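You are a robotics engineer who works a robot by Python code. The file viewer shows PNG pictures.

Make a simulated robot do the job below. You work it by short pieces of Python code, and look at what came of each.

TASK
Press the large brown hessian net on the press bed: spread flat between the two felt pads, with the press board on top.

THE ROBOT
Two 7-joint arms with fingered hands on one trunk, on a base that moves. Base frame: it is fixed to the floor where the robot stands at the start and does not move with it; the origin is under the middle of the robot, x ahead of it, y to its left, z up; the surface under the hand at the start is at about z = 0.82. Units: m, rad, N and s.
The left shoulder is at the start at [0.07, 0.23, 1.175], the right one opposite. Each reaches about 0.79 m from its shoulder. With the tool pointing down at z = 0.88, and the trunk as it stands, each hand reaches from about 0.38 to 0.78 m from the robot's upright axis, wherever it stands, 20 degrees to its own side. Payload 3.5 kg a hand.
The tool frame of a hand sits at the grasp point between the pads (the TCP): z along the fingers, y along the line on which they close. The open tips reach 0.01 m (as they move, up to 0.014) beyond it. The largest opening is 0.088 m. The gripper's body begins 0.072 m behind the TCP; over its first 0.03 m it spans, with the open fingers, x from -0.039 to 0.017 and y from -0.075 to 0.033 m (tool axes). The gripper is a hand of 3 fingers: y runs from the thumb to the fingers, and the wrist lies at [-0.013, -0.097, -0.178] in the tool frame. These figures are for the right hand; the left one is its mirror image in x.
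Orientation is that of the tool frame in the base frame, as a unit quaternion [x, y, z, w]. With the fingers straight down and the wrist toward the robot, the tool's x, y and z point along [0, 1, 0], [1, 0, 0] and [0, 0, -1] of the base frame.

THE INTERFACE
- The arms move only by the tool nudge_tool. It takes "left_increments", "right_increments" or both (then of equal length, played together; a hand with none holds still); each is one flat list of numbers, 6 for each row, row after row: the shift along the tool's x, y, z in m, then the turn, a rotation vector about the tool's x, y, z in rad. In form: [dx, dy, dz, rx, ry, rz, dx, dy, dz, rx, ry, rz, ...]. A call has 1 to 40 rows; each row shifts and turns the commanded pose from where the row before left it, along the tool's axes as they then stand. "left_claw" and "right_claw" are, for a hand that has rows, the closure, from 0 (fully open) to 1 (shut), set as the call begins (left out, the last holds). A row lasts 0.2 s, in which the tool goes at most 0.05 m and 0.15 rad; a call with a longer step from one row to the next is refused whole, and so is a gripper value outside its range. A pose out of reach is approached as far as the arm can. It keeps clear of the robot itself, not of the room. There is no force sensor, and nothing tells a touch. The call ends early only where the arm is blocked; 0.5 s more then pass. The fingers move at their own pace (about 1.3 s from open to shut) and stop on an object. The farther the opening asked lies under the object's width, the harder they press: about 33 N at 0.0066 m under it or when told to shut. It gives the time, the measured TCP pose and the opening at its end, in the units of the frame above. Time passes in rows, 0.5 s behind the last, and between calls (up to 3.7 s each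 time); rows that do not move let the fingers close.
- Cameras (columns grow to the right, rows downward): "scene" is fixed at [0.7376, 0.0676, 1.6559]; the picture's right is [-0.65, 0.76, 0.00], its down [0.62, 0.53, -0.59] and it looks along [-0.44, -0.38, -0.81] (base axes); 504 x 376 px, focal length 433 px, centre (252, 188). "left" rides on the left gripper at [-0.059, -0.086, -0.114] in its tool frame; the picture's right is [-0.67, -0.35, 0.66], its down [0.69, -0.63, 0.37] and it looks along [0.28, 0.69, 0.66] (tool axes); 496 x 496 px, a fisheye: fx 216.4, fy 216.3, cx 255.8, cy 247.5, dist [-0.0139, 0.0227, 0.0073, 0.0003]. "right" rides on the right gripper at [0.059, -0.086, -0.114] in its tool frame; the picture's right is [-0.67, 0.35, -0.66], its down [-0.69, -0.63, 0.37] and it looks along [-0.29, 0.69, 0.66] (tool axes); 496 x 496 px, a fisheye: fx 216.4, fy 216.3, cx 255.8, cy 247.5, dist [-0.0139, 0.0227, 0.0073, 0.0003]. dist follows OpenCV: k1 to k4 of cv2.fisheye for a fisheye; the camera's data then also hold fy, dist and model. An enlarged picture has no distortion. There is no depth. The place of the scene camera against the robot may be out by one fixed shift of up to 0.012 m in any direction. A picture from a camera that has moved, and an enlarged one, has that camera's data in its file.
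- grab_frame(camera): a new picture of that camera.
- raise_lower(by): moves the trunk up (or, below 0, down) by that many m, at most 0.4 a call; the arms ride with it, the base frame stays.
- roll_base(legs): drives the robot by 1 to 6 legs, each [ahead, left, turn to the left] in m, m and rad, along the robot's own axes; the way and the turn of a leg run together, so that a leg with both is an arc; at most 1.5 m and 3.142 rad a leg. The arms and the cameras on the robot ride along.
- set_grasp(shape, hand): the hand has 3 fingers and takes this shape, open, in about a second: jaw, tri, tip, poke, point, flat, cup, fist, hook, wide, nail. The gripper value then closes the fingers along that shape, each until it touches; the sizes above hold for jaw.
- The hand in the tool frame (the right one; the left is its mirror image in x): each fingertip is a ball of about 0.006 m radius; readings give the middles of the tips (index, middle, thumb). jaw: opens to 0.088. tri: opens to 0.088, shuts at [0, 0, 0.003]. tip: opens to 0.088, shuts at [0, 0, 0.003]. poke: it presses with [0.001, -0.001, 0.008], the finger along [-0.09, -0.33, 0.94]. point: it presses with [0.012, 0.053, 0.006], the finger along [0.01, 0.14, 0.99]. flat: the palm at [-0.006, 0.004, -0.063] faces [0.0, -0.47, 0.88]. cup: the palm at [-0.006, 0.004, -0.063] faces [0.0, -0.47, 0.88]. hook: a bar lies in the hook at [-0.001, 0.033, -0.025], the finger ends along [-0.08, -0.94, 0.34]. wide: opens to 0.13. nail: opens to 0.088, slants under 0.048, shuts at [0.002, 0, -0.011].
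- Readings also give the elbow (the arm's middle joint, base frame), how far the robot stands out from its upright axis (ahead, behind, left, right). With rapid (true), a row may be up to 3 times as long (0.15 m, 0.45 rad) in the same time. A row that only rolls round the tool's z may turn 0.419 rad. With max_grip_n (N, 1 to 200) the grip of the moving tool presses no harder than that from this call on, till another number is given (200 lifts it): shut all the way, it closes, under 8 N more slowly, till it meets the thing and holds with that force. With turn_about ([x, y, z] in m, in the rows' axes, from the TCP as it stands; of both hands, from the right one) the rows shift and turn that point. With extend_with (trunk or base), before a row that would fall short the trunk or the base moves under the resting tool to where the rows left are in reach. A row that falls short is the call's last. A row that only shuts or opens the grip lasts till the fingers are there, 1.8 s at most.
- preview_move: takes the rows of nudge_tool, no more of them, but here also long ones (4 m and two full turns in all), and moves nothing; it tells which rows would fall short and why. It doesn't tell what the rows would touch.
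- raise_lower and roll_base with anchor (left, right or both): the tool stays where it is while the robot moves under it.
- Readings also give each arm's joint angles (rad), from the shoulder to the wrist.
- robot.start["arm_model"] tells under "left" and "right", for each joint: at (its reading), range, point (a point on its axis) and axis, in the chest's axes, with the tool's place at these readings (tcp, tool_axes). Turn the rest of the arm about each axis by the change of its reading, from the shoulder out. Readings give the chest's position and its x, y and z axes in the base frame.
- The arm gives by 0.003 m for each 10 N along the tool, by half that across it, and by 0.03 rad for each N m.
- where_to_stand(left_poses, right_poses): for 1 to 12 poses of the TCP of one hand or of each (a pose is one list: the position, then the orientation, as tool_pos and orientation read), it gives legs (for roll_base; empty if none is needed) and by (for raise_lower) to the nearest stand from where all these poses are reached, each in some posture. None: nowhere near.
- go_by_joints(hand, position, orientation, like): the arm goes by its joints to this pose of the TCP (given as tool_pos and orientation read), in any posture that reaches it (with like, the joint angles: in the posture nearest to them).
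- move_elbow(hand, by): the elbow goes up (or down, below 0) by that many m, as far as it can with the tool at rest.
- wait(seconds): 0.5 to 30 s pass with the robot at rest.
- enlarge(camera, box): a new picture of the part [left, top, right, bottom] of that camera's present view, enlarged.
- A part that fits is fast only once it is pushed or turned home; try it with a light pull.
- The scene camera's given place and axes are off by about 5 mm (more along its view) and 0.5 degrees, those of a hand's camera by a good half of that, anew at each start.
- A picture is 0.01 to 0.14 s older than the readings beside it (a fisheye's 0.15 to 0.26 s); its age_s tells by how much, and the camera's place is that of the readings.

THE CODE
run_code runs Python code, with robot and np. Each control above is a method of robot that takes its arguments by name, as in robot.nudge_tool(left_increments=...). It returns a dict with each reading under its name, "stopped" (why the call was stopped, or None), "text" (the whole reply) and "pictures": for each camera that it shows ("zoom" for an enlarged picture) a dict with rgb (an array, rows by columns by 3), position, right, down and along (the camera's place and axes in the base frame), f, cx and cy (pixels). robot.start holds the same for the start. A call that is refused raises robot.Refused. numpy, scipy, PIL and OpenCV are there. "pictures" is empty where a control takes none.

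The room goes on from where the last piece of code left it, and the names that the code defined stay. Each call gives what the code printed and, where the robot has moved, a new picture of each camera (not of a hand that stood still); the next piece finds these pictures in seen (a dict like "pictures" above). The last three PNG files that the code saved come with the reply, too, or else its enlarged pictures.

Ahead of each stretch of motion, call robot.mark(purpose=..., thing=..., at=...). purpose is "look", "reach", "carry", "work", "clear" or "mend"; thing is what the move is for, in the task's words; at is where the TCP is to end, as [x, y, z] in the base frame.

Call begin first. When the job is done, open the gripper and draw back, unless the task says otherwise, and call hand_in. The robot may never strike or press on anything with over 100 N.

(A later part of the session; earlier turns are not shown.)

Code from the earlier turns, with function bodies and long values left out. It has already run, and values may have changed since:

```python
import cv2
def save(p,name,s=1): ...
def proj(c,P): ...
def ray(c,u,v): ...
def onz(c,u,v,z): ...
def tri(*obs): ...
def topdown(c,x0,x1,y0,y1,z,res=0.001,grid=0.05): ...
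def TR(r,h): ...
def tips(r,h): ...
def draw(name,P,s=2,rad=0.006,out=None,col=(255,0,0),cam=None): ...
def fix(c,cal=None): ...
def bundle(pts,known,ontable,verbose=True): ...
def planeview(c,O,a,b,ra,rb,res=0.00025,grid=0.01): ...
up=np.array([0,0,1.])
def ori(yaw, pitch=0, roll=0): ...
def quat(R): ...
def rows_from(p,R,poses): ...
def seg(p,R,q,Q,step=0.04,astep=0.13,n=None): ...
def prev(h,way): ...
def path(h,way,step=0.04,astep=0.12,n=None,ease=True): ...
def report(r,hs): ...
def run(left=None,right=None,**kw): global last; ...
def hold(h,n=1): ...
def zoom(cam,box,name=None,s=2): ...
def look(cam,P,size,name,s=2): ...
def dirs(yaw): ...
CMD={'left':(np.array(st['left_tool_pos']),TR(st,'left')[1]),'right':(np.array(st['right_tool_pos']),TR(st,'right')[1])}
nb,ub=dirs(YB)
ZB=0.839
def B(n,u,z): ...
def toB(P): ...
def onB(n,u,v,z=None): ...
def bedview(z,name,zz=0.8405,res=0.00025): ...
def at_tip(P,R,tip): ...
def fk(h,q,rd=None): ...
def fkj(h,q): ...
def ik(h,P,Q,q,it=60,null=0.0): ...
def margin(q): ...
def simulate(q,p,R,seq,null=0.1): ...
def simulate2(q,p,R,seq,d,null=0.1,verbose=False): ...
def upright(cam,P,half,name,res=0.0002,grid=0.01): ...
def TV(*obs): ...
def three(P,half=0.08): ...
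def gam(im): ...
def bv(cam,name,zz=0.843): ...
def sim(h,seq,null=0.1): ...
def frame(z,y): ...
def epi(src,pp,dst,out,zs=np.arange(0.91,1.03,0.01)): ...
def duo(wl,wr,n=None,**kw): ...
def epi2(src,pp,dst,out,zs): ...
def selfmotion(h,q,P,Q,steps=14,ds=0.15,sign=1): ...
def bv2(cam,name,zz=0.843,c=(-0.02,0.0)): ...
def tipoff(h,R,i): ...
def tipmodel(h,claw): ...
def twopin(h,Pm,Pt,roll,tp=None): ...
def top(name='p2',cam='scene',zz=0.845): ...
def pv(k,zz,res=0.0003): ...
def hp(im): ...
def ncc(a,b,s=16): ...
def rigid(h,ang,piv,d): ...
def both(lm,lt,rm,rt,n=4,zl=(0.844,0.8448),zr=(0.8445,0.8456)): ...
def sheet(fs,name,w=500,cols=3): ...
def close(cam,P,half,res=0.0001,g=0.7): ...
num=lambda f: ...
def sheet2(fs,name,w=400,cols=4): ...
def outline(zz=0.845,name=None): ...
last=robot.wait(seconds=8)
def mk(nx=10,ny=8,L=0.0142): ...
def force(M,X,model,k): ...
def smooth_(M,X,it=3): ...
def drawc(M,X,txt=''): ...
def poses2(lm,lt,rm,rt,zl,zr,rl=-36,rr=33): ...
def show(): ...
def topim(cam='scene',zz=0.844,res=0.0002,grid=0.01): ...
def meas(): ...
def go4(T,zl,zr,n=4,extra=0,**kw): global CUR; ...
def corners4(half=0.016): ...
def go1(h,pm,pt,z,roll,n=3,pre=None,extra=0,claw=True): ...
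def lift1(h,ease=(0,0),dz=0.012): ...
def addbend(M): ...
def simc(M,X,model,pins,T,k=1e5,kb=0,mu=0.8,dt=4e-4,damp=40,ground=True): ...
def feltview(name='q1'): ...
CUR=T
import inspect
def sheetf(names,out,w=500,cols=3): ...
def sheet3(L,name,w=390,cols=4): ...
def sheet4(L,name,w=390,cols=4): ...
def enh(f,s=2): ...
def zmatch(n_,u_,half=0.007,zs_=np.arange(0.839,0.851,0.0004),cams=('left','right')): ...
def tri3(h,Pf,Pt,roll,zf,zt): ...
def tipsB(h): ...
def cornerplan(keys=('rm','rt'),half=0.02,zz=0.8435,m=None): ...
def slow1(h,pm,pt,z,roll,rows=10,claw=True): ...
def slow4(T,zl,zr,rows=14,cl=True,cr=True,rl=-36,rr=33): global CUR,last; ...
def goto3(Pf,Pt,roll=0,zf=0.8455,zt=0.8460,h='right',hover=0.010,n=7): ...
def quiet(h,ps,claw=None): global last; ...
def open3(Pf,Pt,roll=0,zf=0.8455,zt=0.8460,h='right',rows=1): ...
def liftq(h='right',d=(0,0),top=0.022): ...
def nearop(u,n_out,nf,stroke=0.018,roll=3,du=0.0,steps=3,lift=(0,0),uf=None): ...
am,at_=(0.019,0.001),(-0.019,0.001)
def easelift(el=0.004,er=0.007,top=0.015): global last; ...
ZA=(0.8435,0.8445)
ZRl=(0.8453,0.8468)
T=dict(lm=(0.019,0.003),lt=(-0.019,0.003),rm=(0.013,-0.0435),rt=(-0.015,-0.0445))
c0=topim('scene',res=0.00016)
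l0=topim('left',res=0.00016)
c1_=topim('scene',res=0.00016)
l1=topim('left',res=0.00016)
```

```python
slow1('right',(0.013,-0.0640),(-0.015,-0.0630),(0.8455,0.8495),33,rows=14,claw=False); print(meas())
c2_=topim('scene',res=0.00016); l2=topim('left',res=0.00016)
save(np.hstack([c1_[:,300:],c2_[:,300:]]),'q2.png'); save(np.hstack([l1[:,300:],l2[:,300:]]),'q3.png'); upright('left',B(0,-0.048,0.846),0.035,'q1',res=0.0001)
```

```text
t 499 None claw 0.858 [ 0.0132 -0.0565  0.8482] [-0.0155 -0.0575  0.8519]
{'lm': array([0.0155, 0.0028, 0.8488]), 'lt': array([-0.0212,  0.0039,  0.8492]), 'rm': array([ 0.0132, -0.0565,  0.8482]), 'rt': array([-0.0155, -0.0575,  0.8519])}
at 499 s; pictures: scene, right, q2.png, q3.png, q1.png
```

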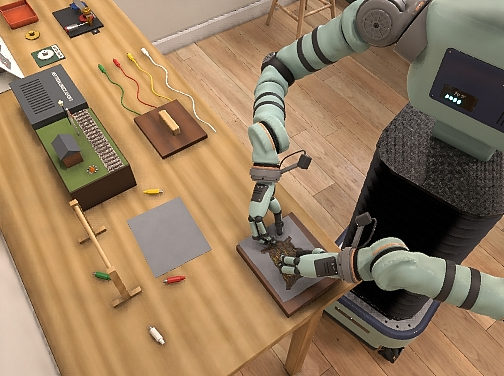

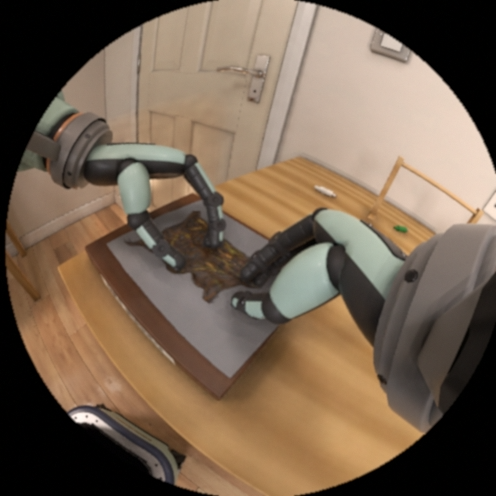

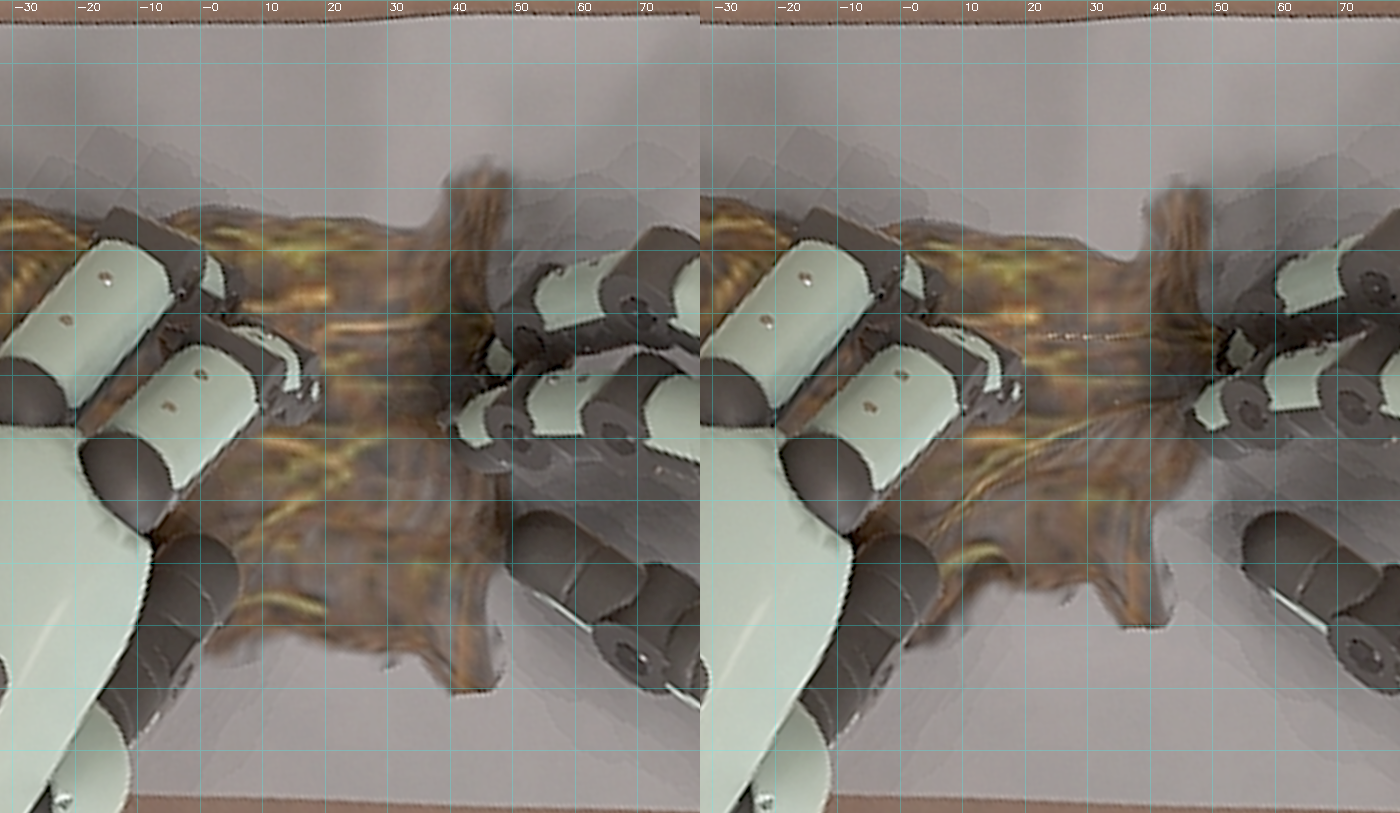

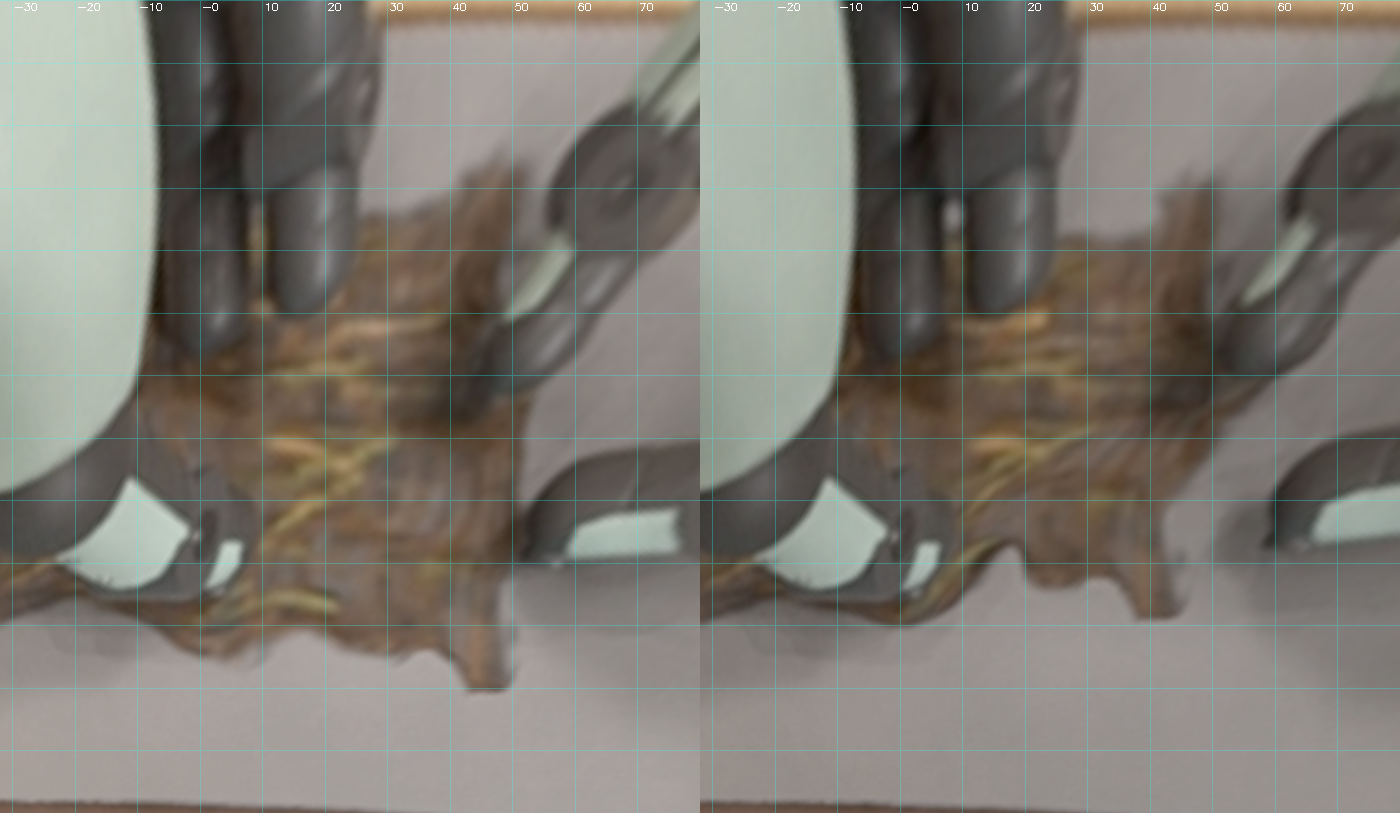

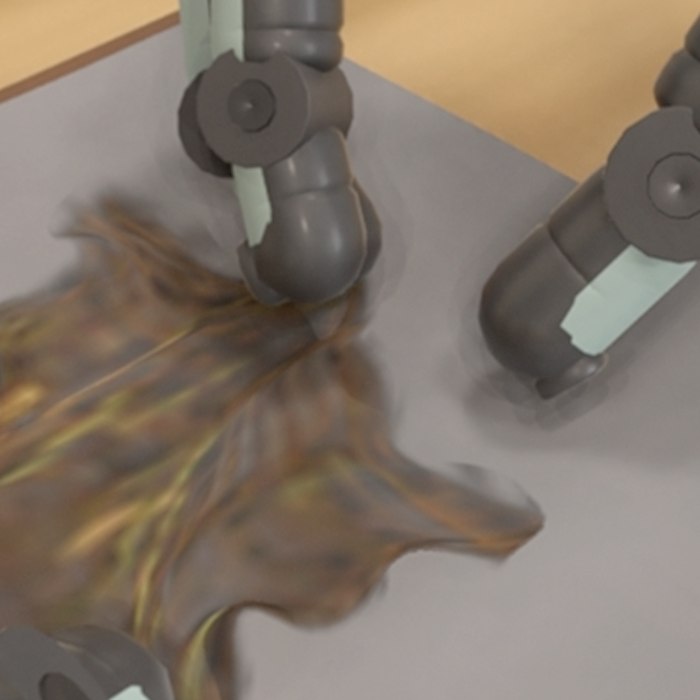

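```python
robot.mark(purpose='mend',thing='large brown hessian net',at=[float(v) for v in B(0,-0.044,0.858)])
slow1('right',(0.012,-0.0440),(-0.016,-0.0440),(0.8460,0.8530),33,rows=10,claw=False)
easelift(el=0.0,er=0.0)
T=dict(lm=(0.042,0.052),lt=(-0.035,0.055),rm=(0.040,-0.044),rt=(-0.034,-0.042))
slow4(T,(0.860,0.861),(0.866,0.867),rows=7)
save(topim('scene',res=0.00016),'q2.png'); save(topim('left',res=0.00016),'q3.png'); save(topim('right',res=0.00016),'q1.png')
```

```text
t 501 None claw 0.851 [ 0.0065 -0.043   0.8485] [-0.0156 -0.0416  0.854 ]
None {'lm': array([0.0184, 0.0035, 0.8579]), 'lt': array([-0.0208,  0.0048,  0.8571]), 'rm': array([ 0.0116, -0.0411,  0.8588]), 'rt': array([-0.0142, -0.0413,  0.8655])}
None claws 0.275 0.311 {'lm': array([0.0409, 0.053 , 0.8549]), 'lt': array([-0.0364,  0.0555,  0.8561]), 'rm': array([ 0.0403, -0.0414,  0.8615]), 'rt': array([-0.0331, -0.0388,  0.8621])}
far 0.0944 near 0.0944 left 0.0774 right 0.0734 diag 0.118 0.1235
at 505 s; pictures: scene, right, left, q2.png, q3.png, q1.png
```

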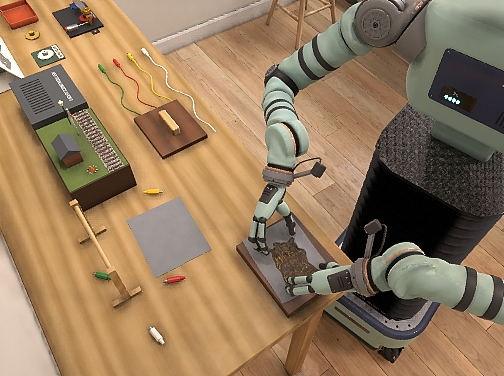

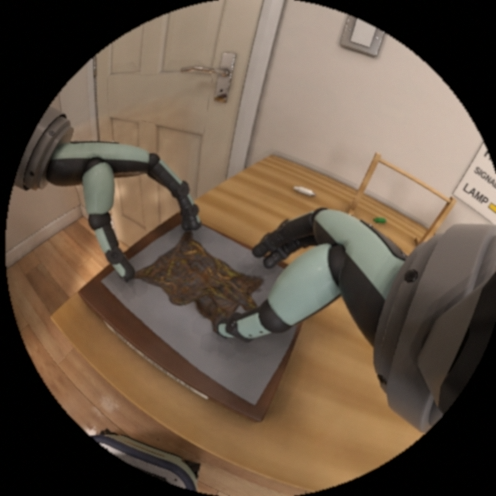

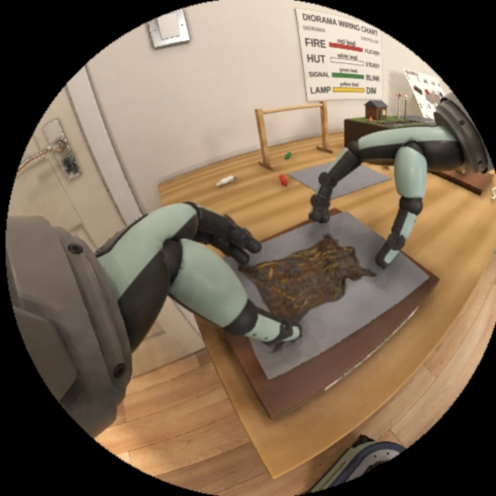

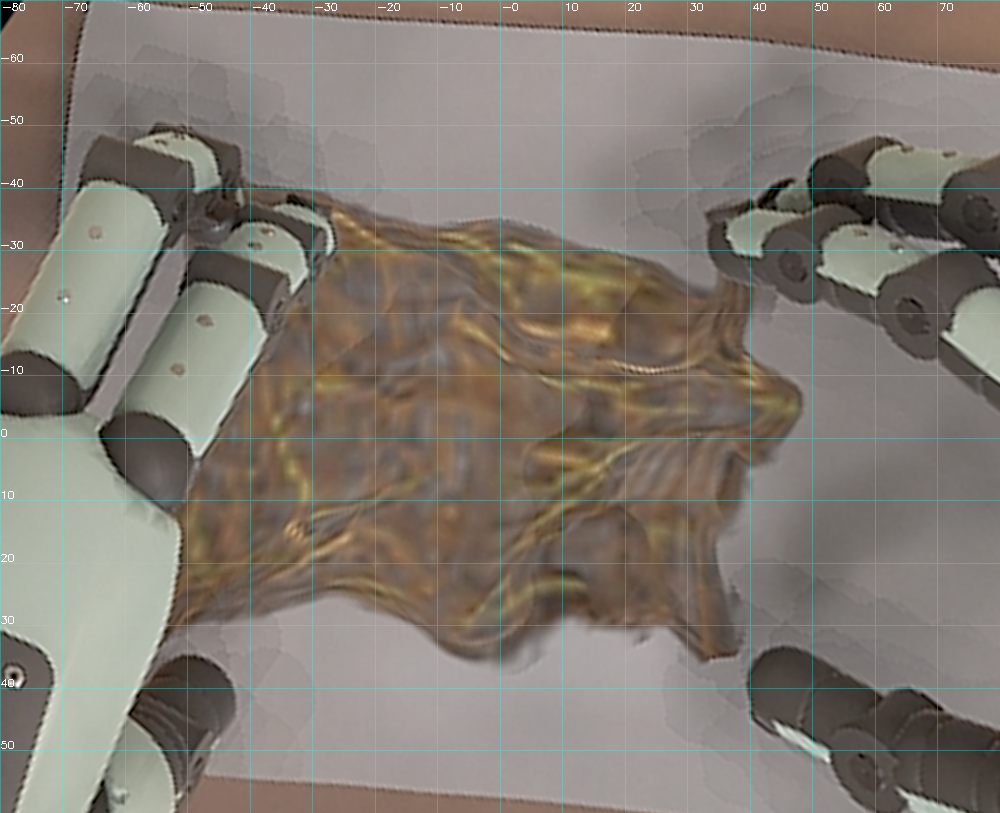

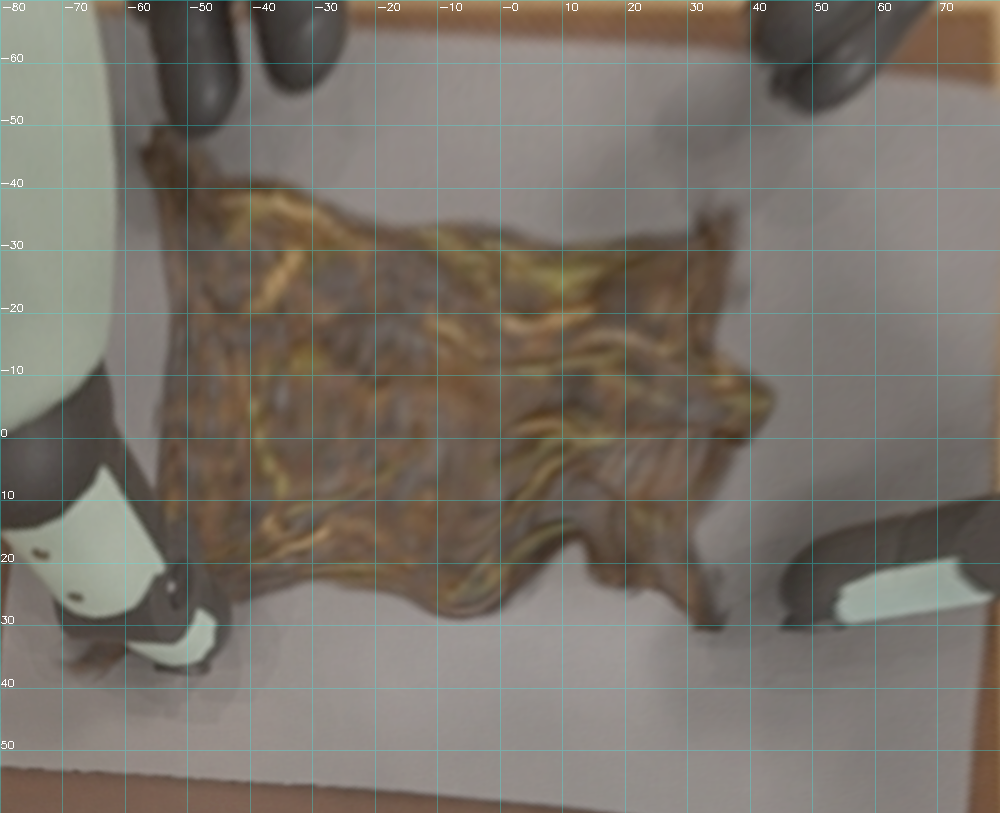

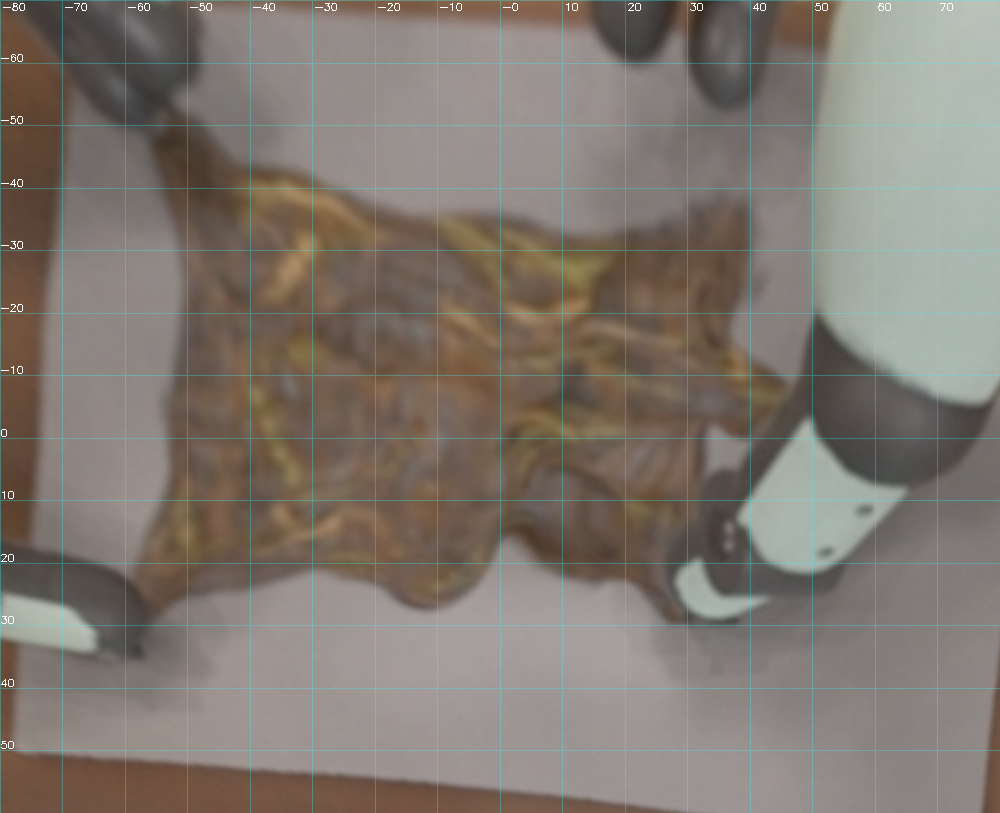

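```python
T=dict(lm=(0.0440,0.0500),lt=(-0.0300,0.0565),rm=(0.0305,-0.0380),rt=(-0.0300,-0.0365))
slow4(T,(0.859,0.860),(0.859,0.860),rows=5,cl=False)
cornerplan(('lm','lt','rm','rt'),zz=0.8445); feltview('q2')
```

```text
None claws 0.308 0.47 {'lm': array([0.0454, 0.0486, 0.857 ]), 'lt': array([-0.0317,  0.0549,  0.8583]), 'rm': array([ 0.0309, -0.0315,  0.8554]), 'rt': array([-0.0294, -0.0303,  0.8561])}
far 0.0814 near 0.0852 left 0.0774 right 0.0602 diag 0.1086 0.1067
at 506 s; pictures: scene, right, left, q1.png, q2.png
```

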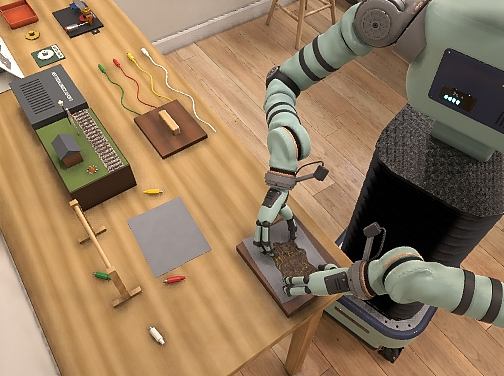

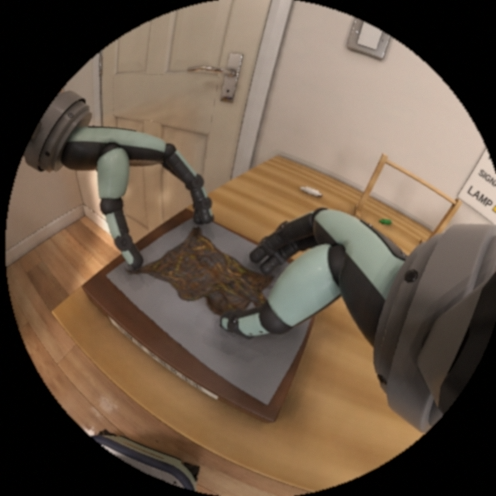

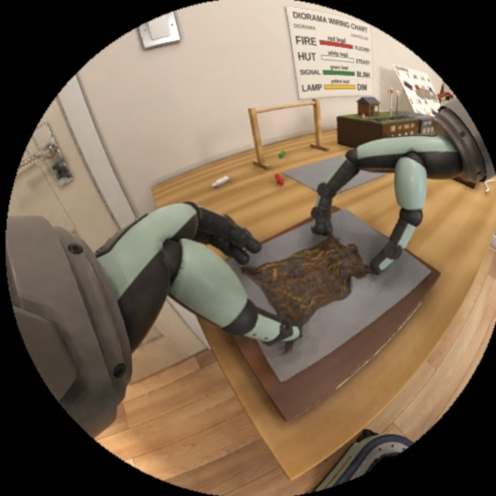

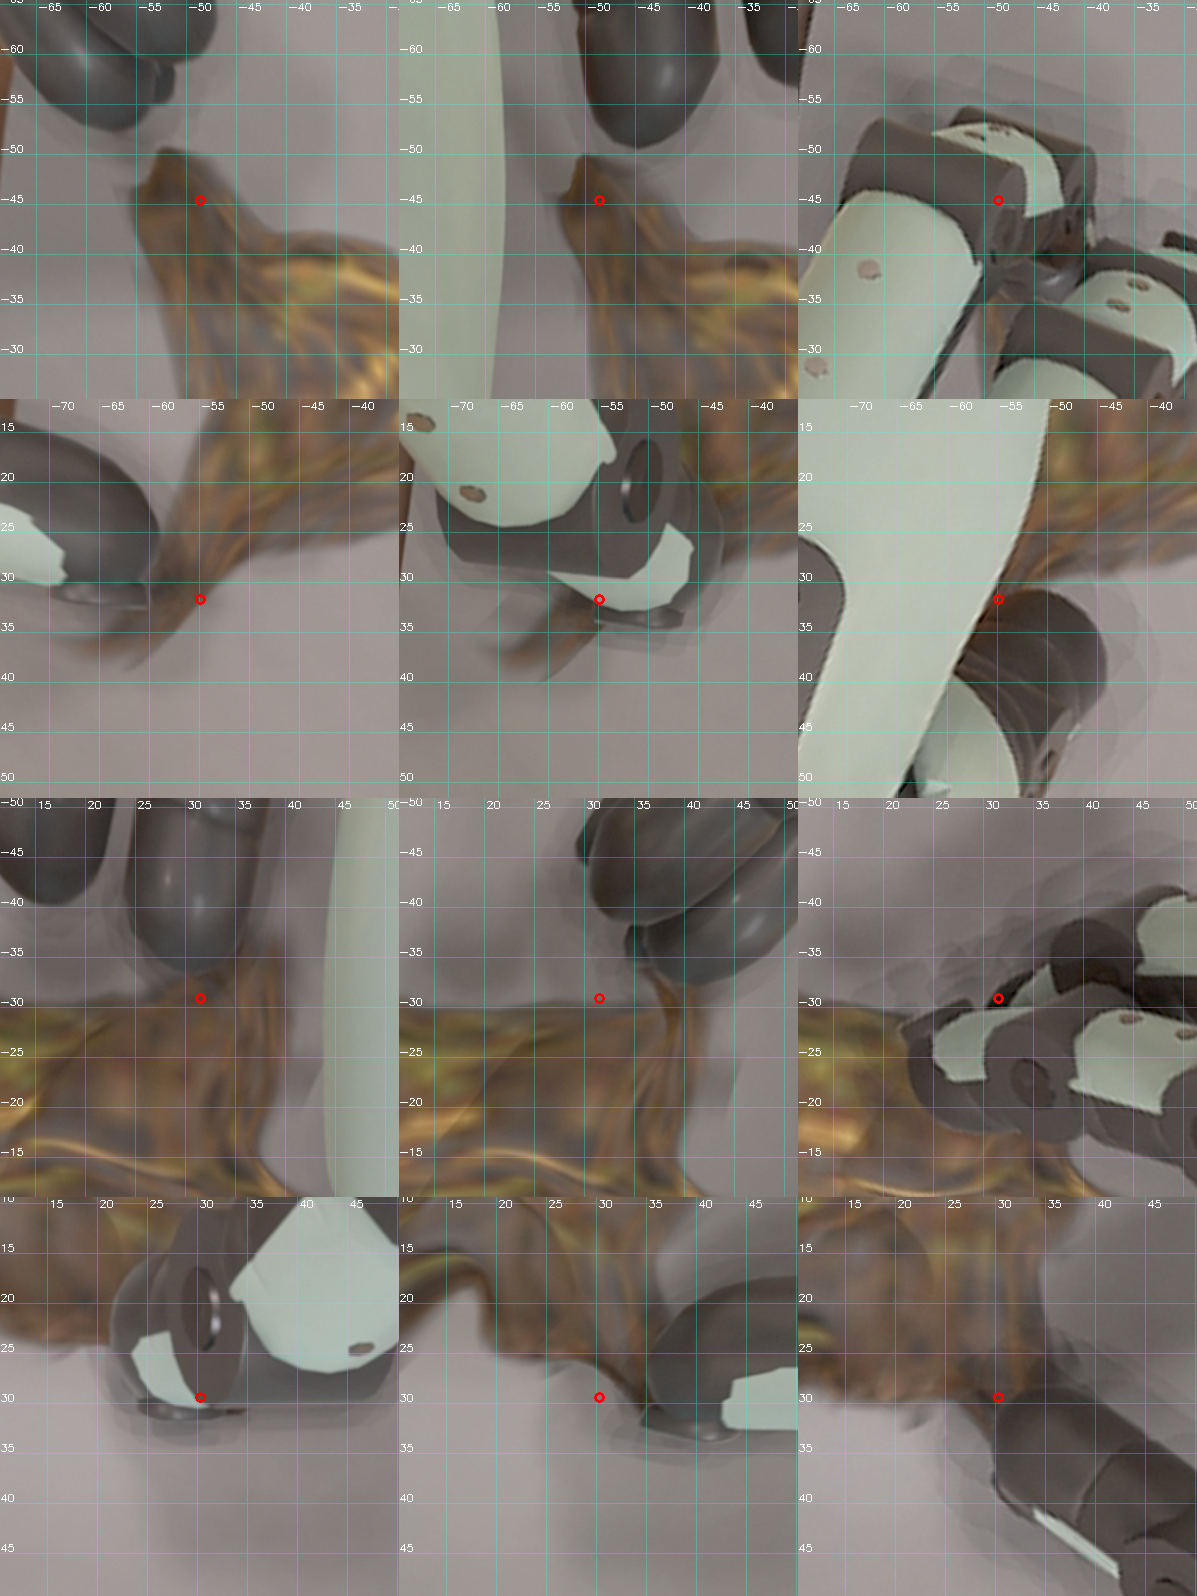

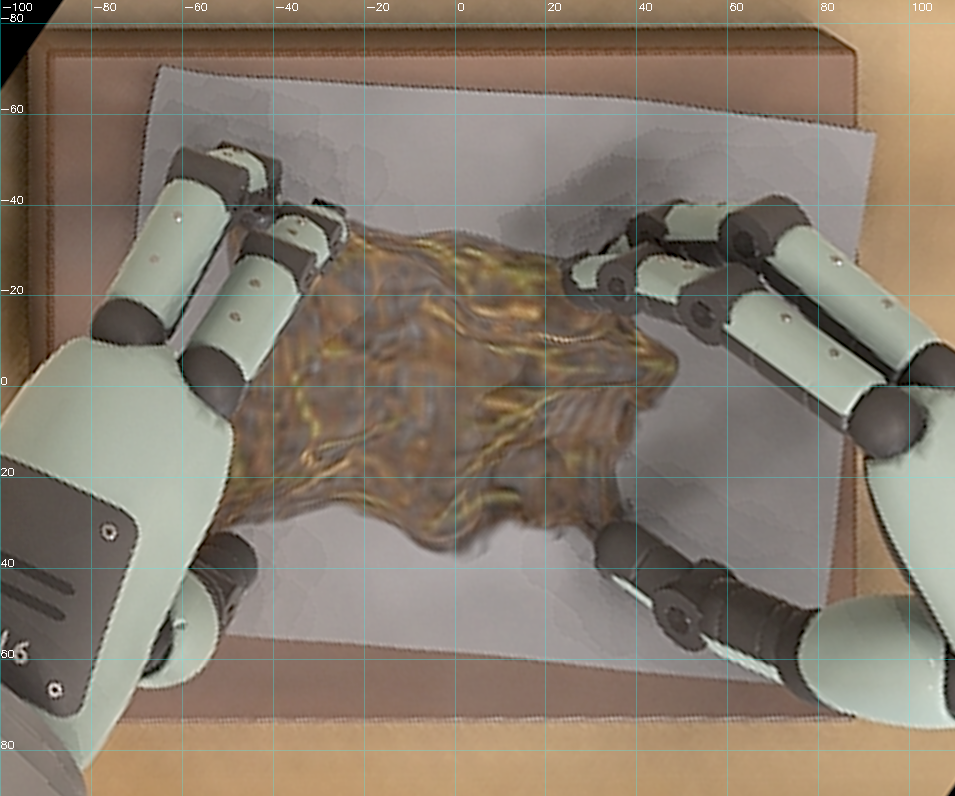

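```python
robot.mark(purpose='work',thing='large brown hessian net',at=[float(v) for v in B(0,-0.037,0.849)])
T=dict(lm=(0.0445,0.0510),lt=(-0.0312,0.0585),rm=(0.0300,-0.0420),rt=(-0.0298,-0.0395))
slow4(T,(0.854,0.855),(0.855,0.856),rows=3,cl=False,cr=False)
ZLl=(0.8445,0.8460); ZRl=(0.8455,0.8470)
slow4(T,ZLl,ZRl,rows=4,cl=False,cr=False)
corners4(); save(topim('scene',res=0.00016),'q2.png')
```

```text
None claws 0.287 0.478 {'lm': array([0.0433, 0.0484, 0.8496]), 'lt': array([-0.0337,  0.0554,  0.8511]), 'rm': array([ 0.0301, -0.0365,  0.8515]), 'rt': array([-0.0303, -0.0351,  0.8525])}
far 0.0859 near 0.0906 left 0.0773 right 0.0605 diag 0.1114 0.1119
None claws 0.286 0.478 {'lm': array([0.0452, 0.0495, 0.848 ]), 'lt': array([-0.0315,  0.0559,  0.8486]), 'rm': array([ 0.0308, -0.0362,  0.8482]), 'rt': array([-0.0295, -0.0337,  0.8489])}
far 0.0869 near 0.0897 left 0.077 right 0.0604 diag 0.1118 0.1112
at 510 s; pictures: scene, right, left, q1.png, q2.png
```

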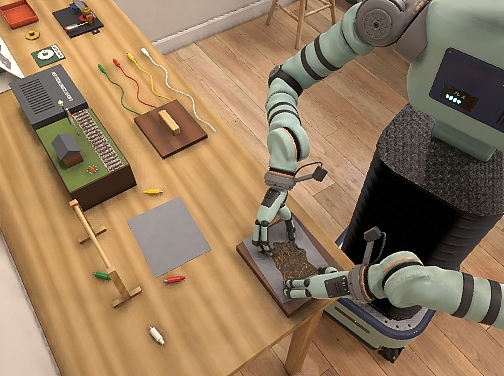

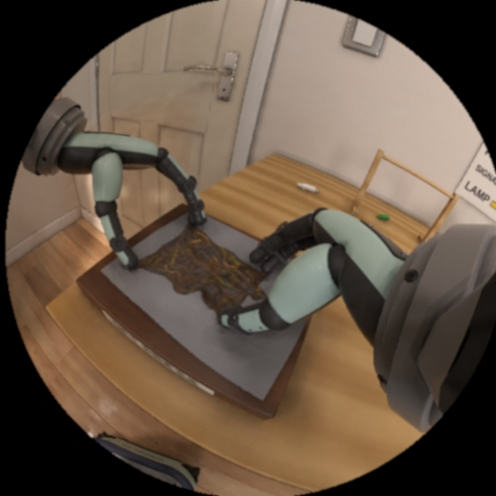

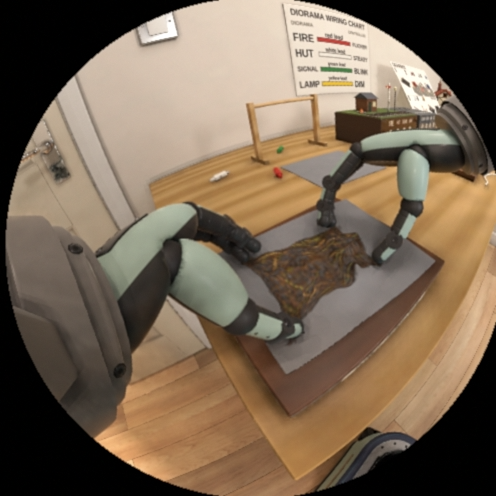

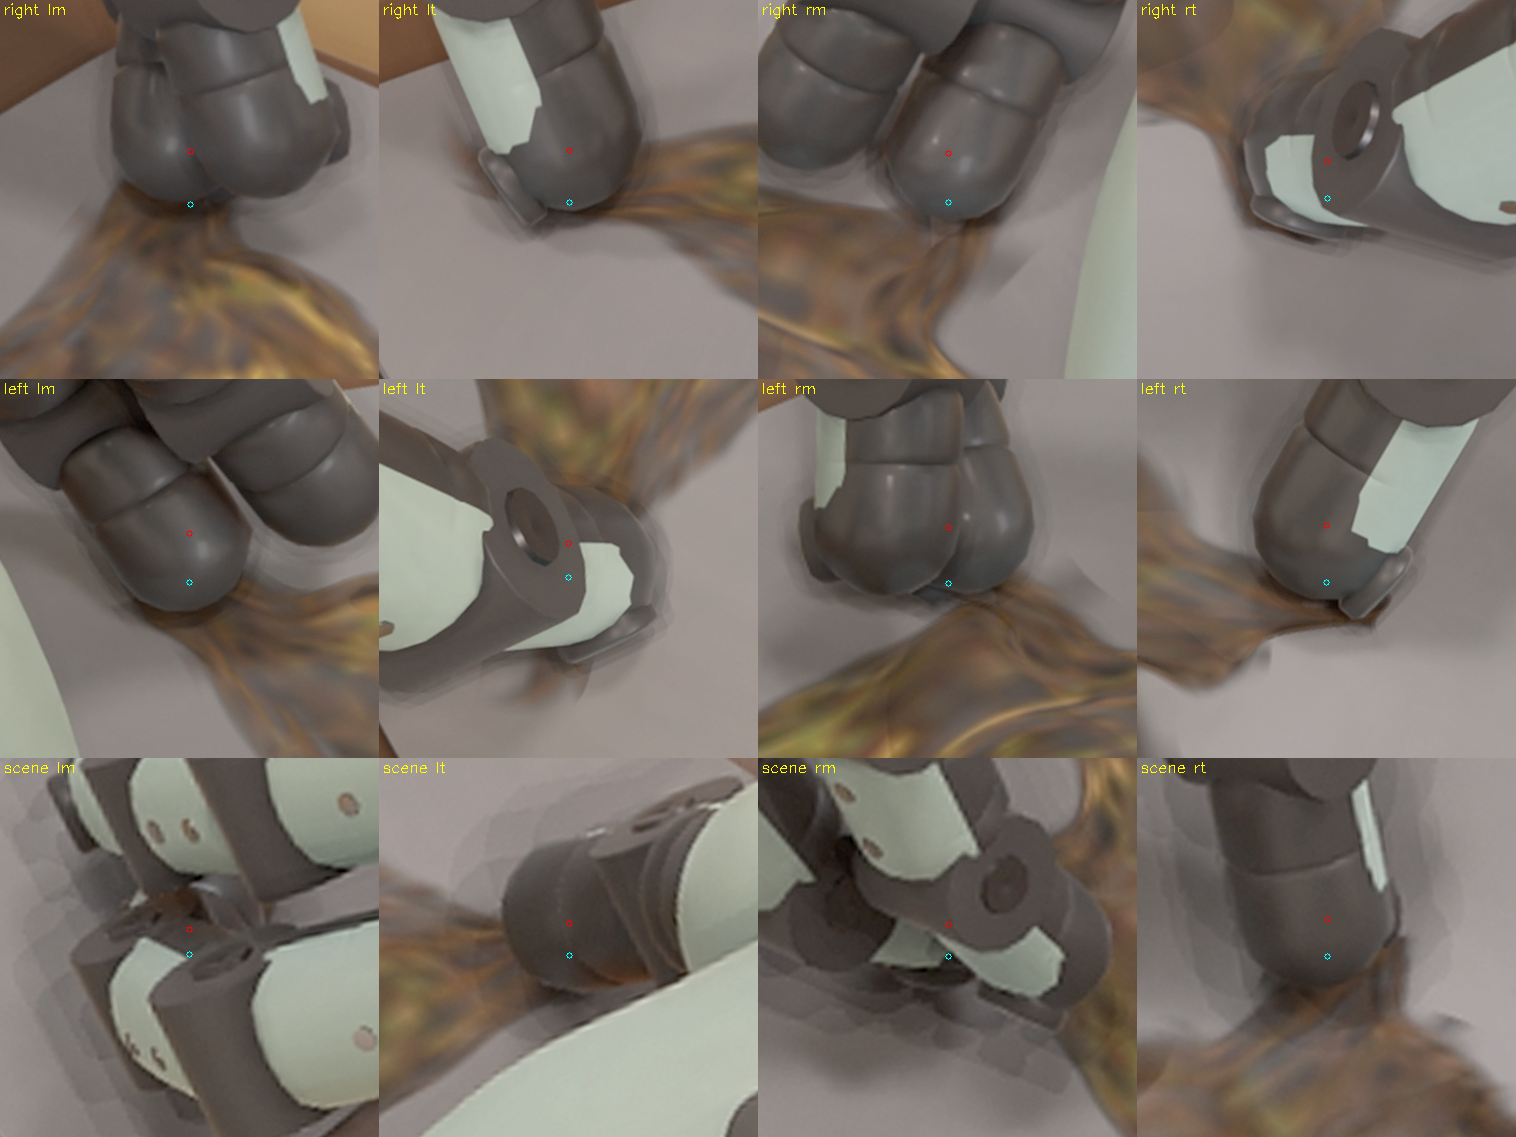

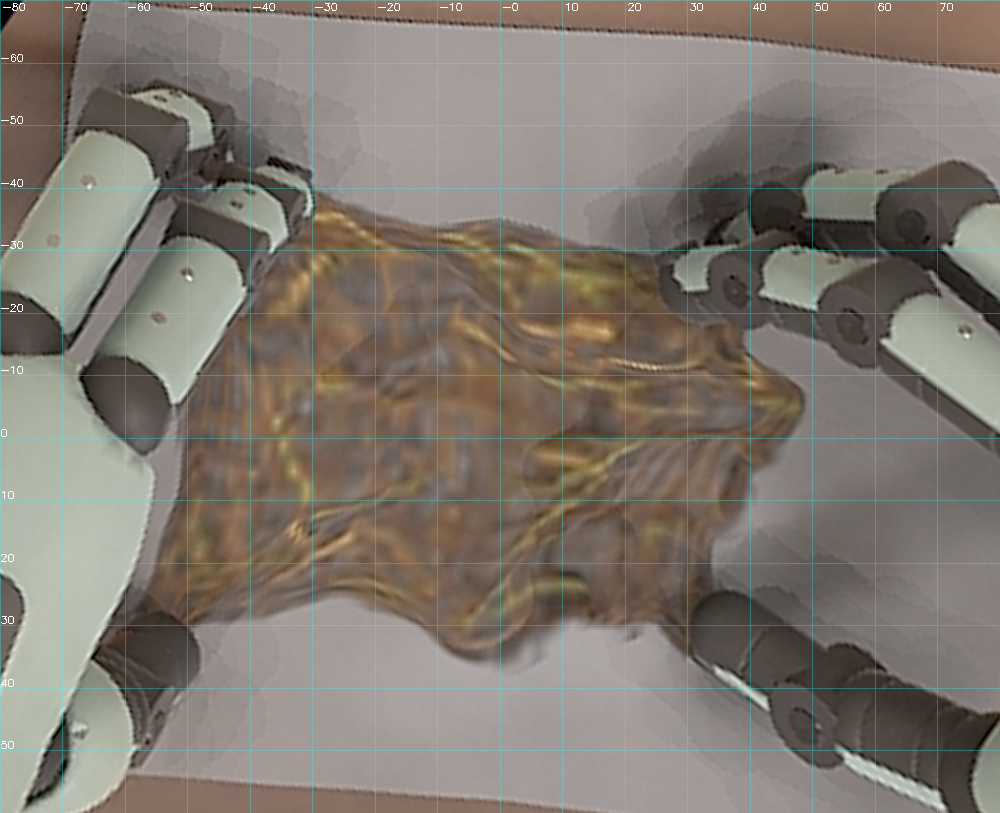

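```python
robot.mark(purpose='work',thing='large brown hessian net',at=[float(v) for v in B(0,-0.052,0.849)])
T0={k:np.array(v) for k,v in CUR.items()}
T1=dict(lm=(0.0460,0.0565),lt=(-0.0360,0.0600),rm=(0.0425,-0.0560),rt=(-0.0400,-0.0570))
for i,f_ in enumerate((0.25,0.5,0.75,1.0)):
    T={k:T0[k]+f_*(np.array(T1[k])-T0[k]) for k in T1}
    slow4(T,ZLl,ZRl,rows=8,cl=(i==2) and False or i==3)
corners4(); save(topim('scene',res=0.00016),'q2.png')
```

```text
None claws 0.269 0.411 {'lm': array([0.0443, 0.0497, 0.8482]), 'lt': array([-0.033 ,  0.0553,  0.8483]), 'rm': array([ 0.0316, -0.0402,  0.8479]), 'rt': array([-0.0332, -0.0378,  0.8489])}
far 0.0908 near 0.0931 left 0.0775 right 0.0648 diag 0.1169 0.1153
None claws 0.251 0.344 {'lm': array([0.0442, 0.0506, 0.8481]), 'lt': array([-0.0332,  0.0554,  0.8484]), 'rm': array([ 0.0348, -0.0435,  0.8487]), 'rt': array([-0.0353, -0.0422,  0.8495])}
far 0.0946 near 0.0976 left 0.0775 right 0.0701 diag 0.1222 0.12
None claws 0.234 0.278 {'lm': array([0.0422, 0.0539, 0.8484]), 'lt': array([-0.0341,  0.0575,  0.8484]), 'rm': array([ 0.0428, -0.0466,  0.8486]), 'rt': array([-0.0364, -0.0446,  0.8493])}
far 0.1005 near 0.1021 left 0.0763 right 0.0792 diag 0.126 0.1294
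None claws 0.216 0.211 {'lm': array([0.0446, 0.0546, 0.8466]), 'lt': array([-0.0404,  0.058 ,  0.848 ]), 'rm': array([ 0.0421, -0.0498,  0.8485]), 'rt': array([-0.0405, -0.0497,  0.8494])}
far 0.1044 near 0.1078 left 0.0851 right 0.0826 diag 0.1347 0.1358
at 518 s; pictures: scene, right, left, q1.png, q2.png
```

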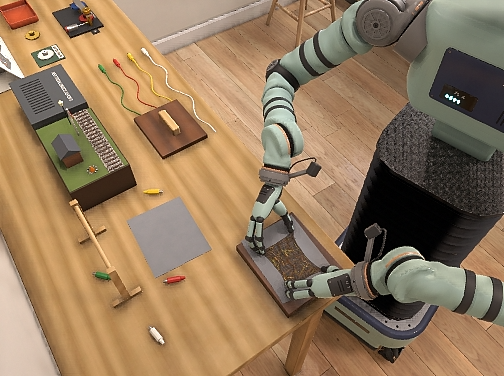

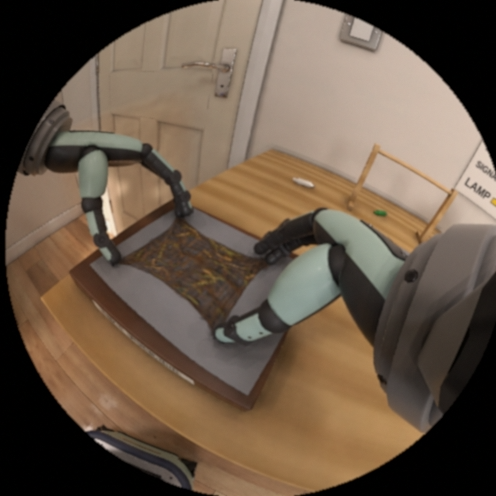

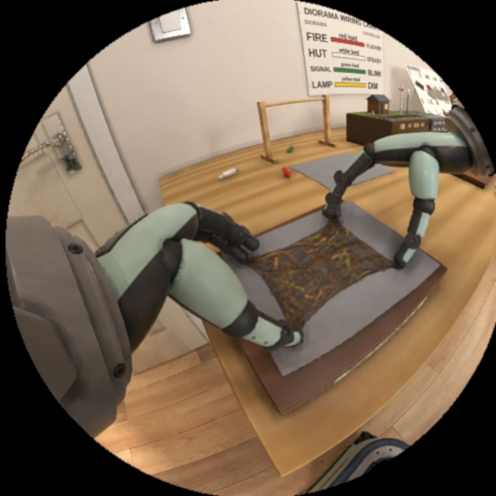

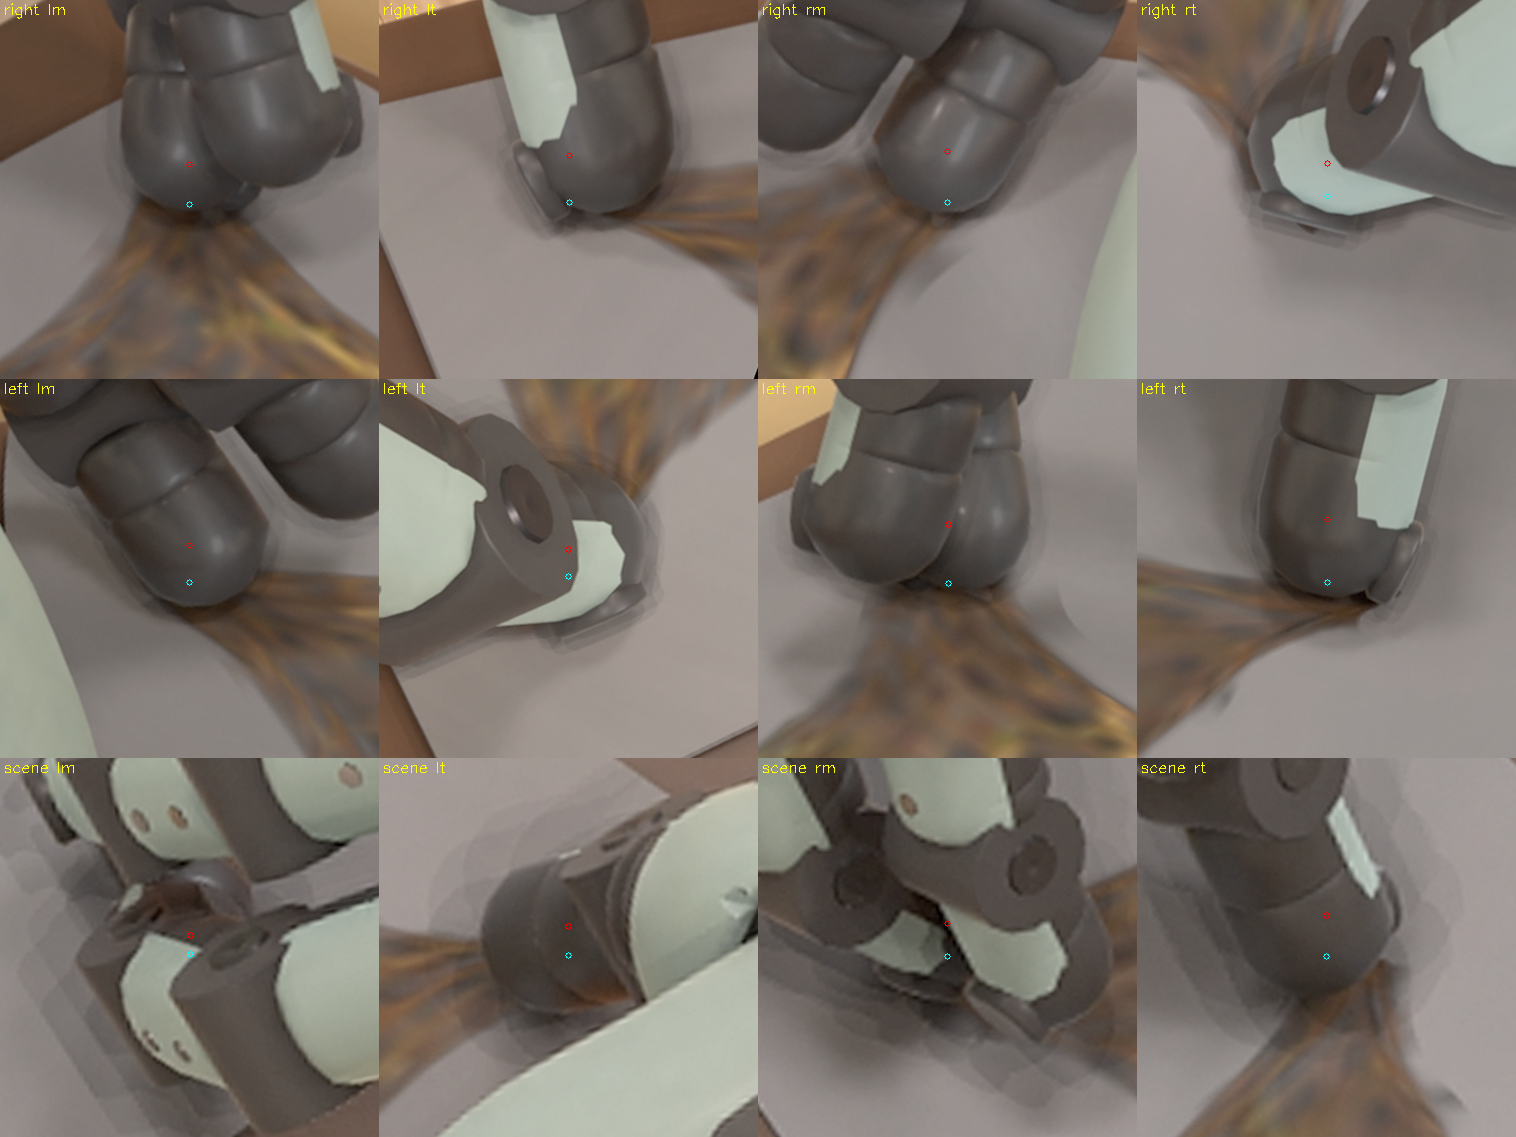

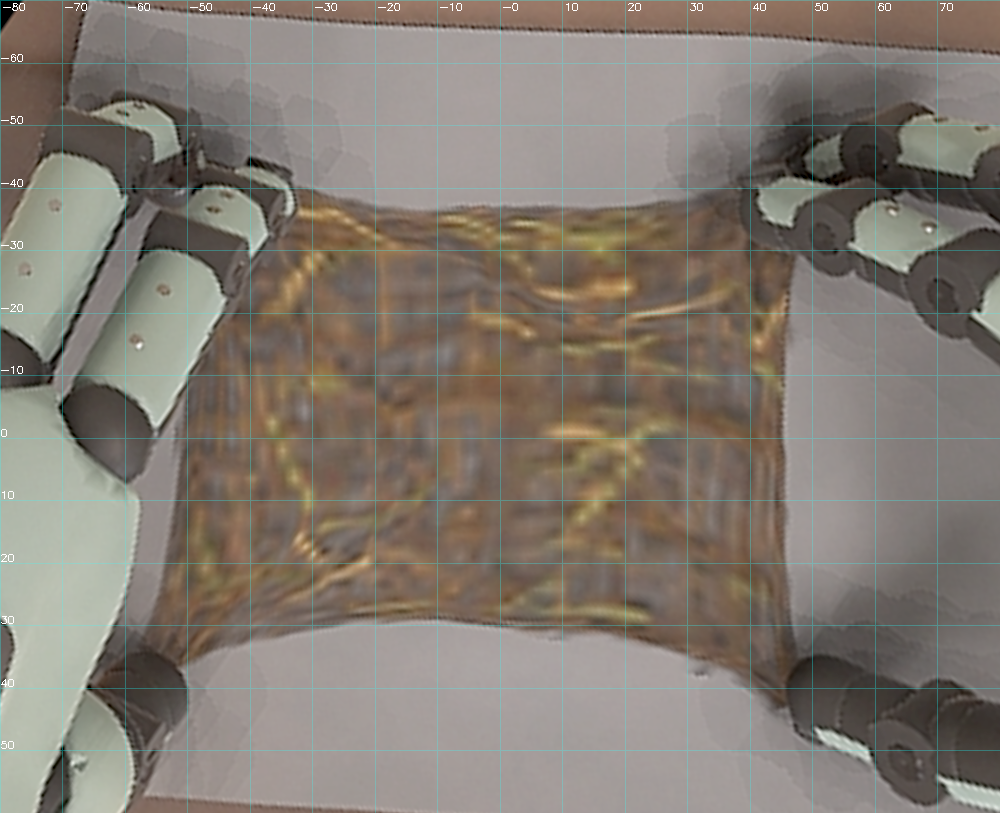

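```python
robot.mark(purpose='mend',thing='large brown hessian net',at=[float(v) for v in B(0.025,-0.024,0.86)])
p,R_=CMD['right']; e=0.008*ub
quiet('right',[(p+0.35*e,R_),(p+0.7*e,R_),(p+e+0.0005*up,R_),(p+e+0.002*up,R_),(p+e+0.004*up,R_),(p+e+0.008*up,R_),(p+e+0.016*up,R_)])
def mask_of(im):
    f=cv2.GaussianBlur(im.astype(np.float32),(0,0),2); r,g,b=f[...,0],f[...,1],f[...,2]
    return (r-b>13)&(r-g>3)&(r<200)
def edges(cam='scene'):
    z=look(cam,B(0,0,ZB),0.2 if cam=='scene' else 0.22,None)
    im=planeview(fix(z),B(0,0,0.844),-ub,-nb,(-0.08,0.08),(-0.06,0.06),res=0.0002,grid=0); m=mask_of(im)
    n_,lab,st,_=cv2.connectedComponentsWithStats(m.astype(np.uint8)); 
    inner=lab[150:450,200:600]; ids_,cnt=np.unique(inner[inner>0],return_counts=True); m=lab==ids_[cnt.argmax()]
    out={}
    for u in np.arange(0.04,-0.041,-0.008):
        i=np.where(m[:,int((-u+0.08)/0.0002)])[0]
        if len(i): out[int(round(u*1000))]=(round(60-i[0]*0.2,1),round(60-i[-1]*0.2,1))
    print(cam,'u:(far,near)',out); out={}
    for n in np.arange(0.024,-0.025,-0.012):
        i=np.where(m[int((-n+0.06)/0.0002)])[0]
        if len(i): out[int(round(n*1000))]=(round(80-i[0]*0.2,1),round(80-i[-1]*0.2,1))
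    print(cam,'n:(left,right)',out)
edges(); save(topim('scene',res=0.00016),'q2.png')
```

```text
None [(0.0402, -0.0333, 0.8678), (0.042, -0.0443, 0.8606), (-0.0409, -0.0453, 0.8615)]
scene u:(far,near) {40: (np.float64(29.2), np.float64(-59.8)), 32: (np.float64(39.6), np.float64(-59.8)), 24: (np.float64(37.8), np.float64(-59.8)), 16: (np.float64(36.8), np.float64(-59.8)), 8: (np.float64(39.4), np.float64(-59.8)), 0: (np.float64(38.8), np.float64(-59.8)), -8: (np.float64(38.0), np.float64(-59.8)), -16: (np.float64(38.0), np.float64(-30.2)), -24: (np.float64(37.0), np.float64(-33.0)), -32: (np.float64(36.8), np.float64(-34.0)), -40: (np.float64(46.2), np.float64(-41.0))}
scene n:(left,right) {24: (np.float64(44.6), np.float64(-41.0)), 12: (np.float64(49.8), np.float64(-41.8)), 0: (np.float64(55.2), np.float64(-41.8)), -12: (np.float64(58.6), np.float64(-42.0)), -24: (np.float64(57.2), np.float64(-41.0))}
at 521 s; pictures: scene, right, q2.png
```

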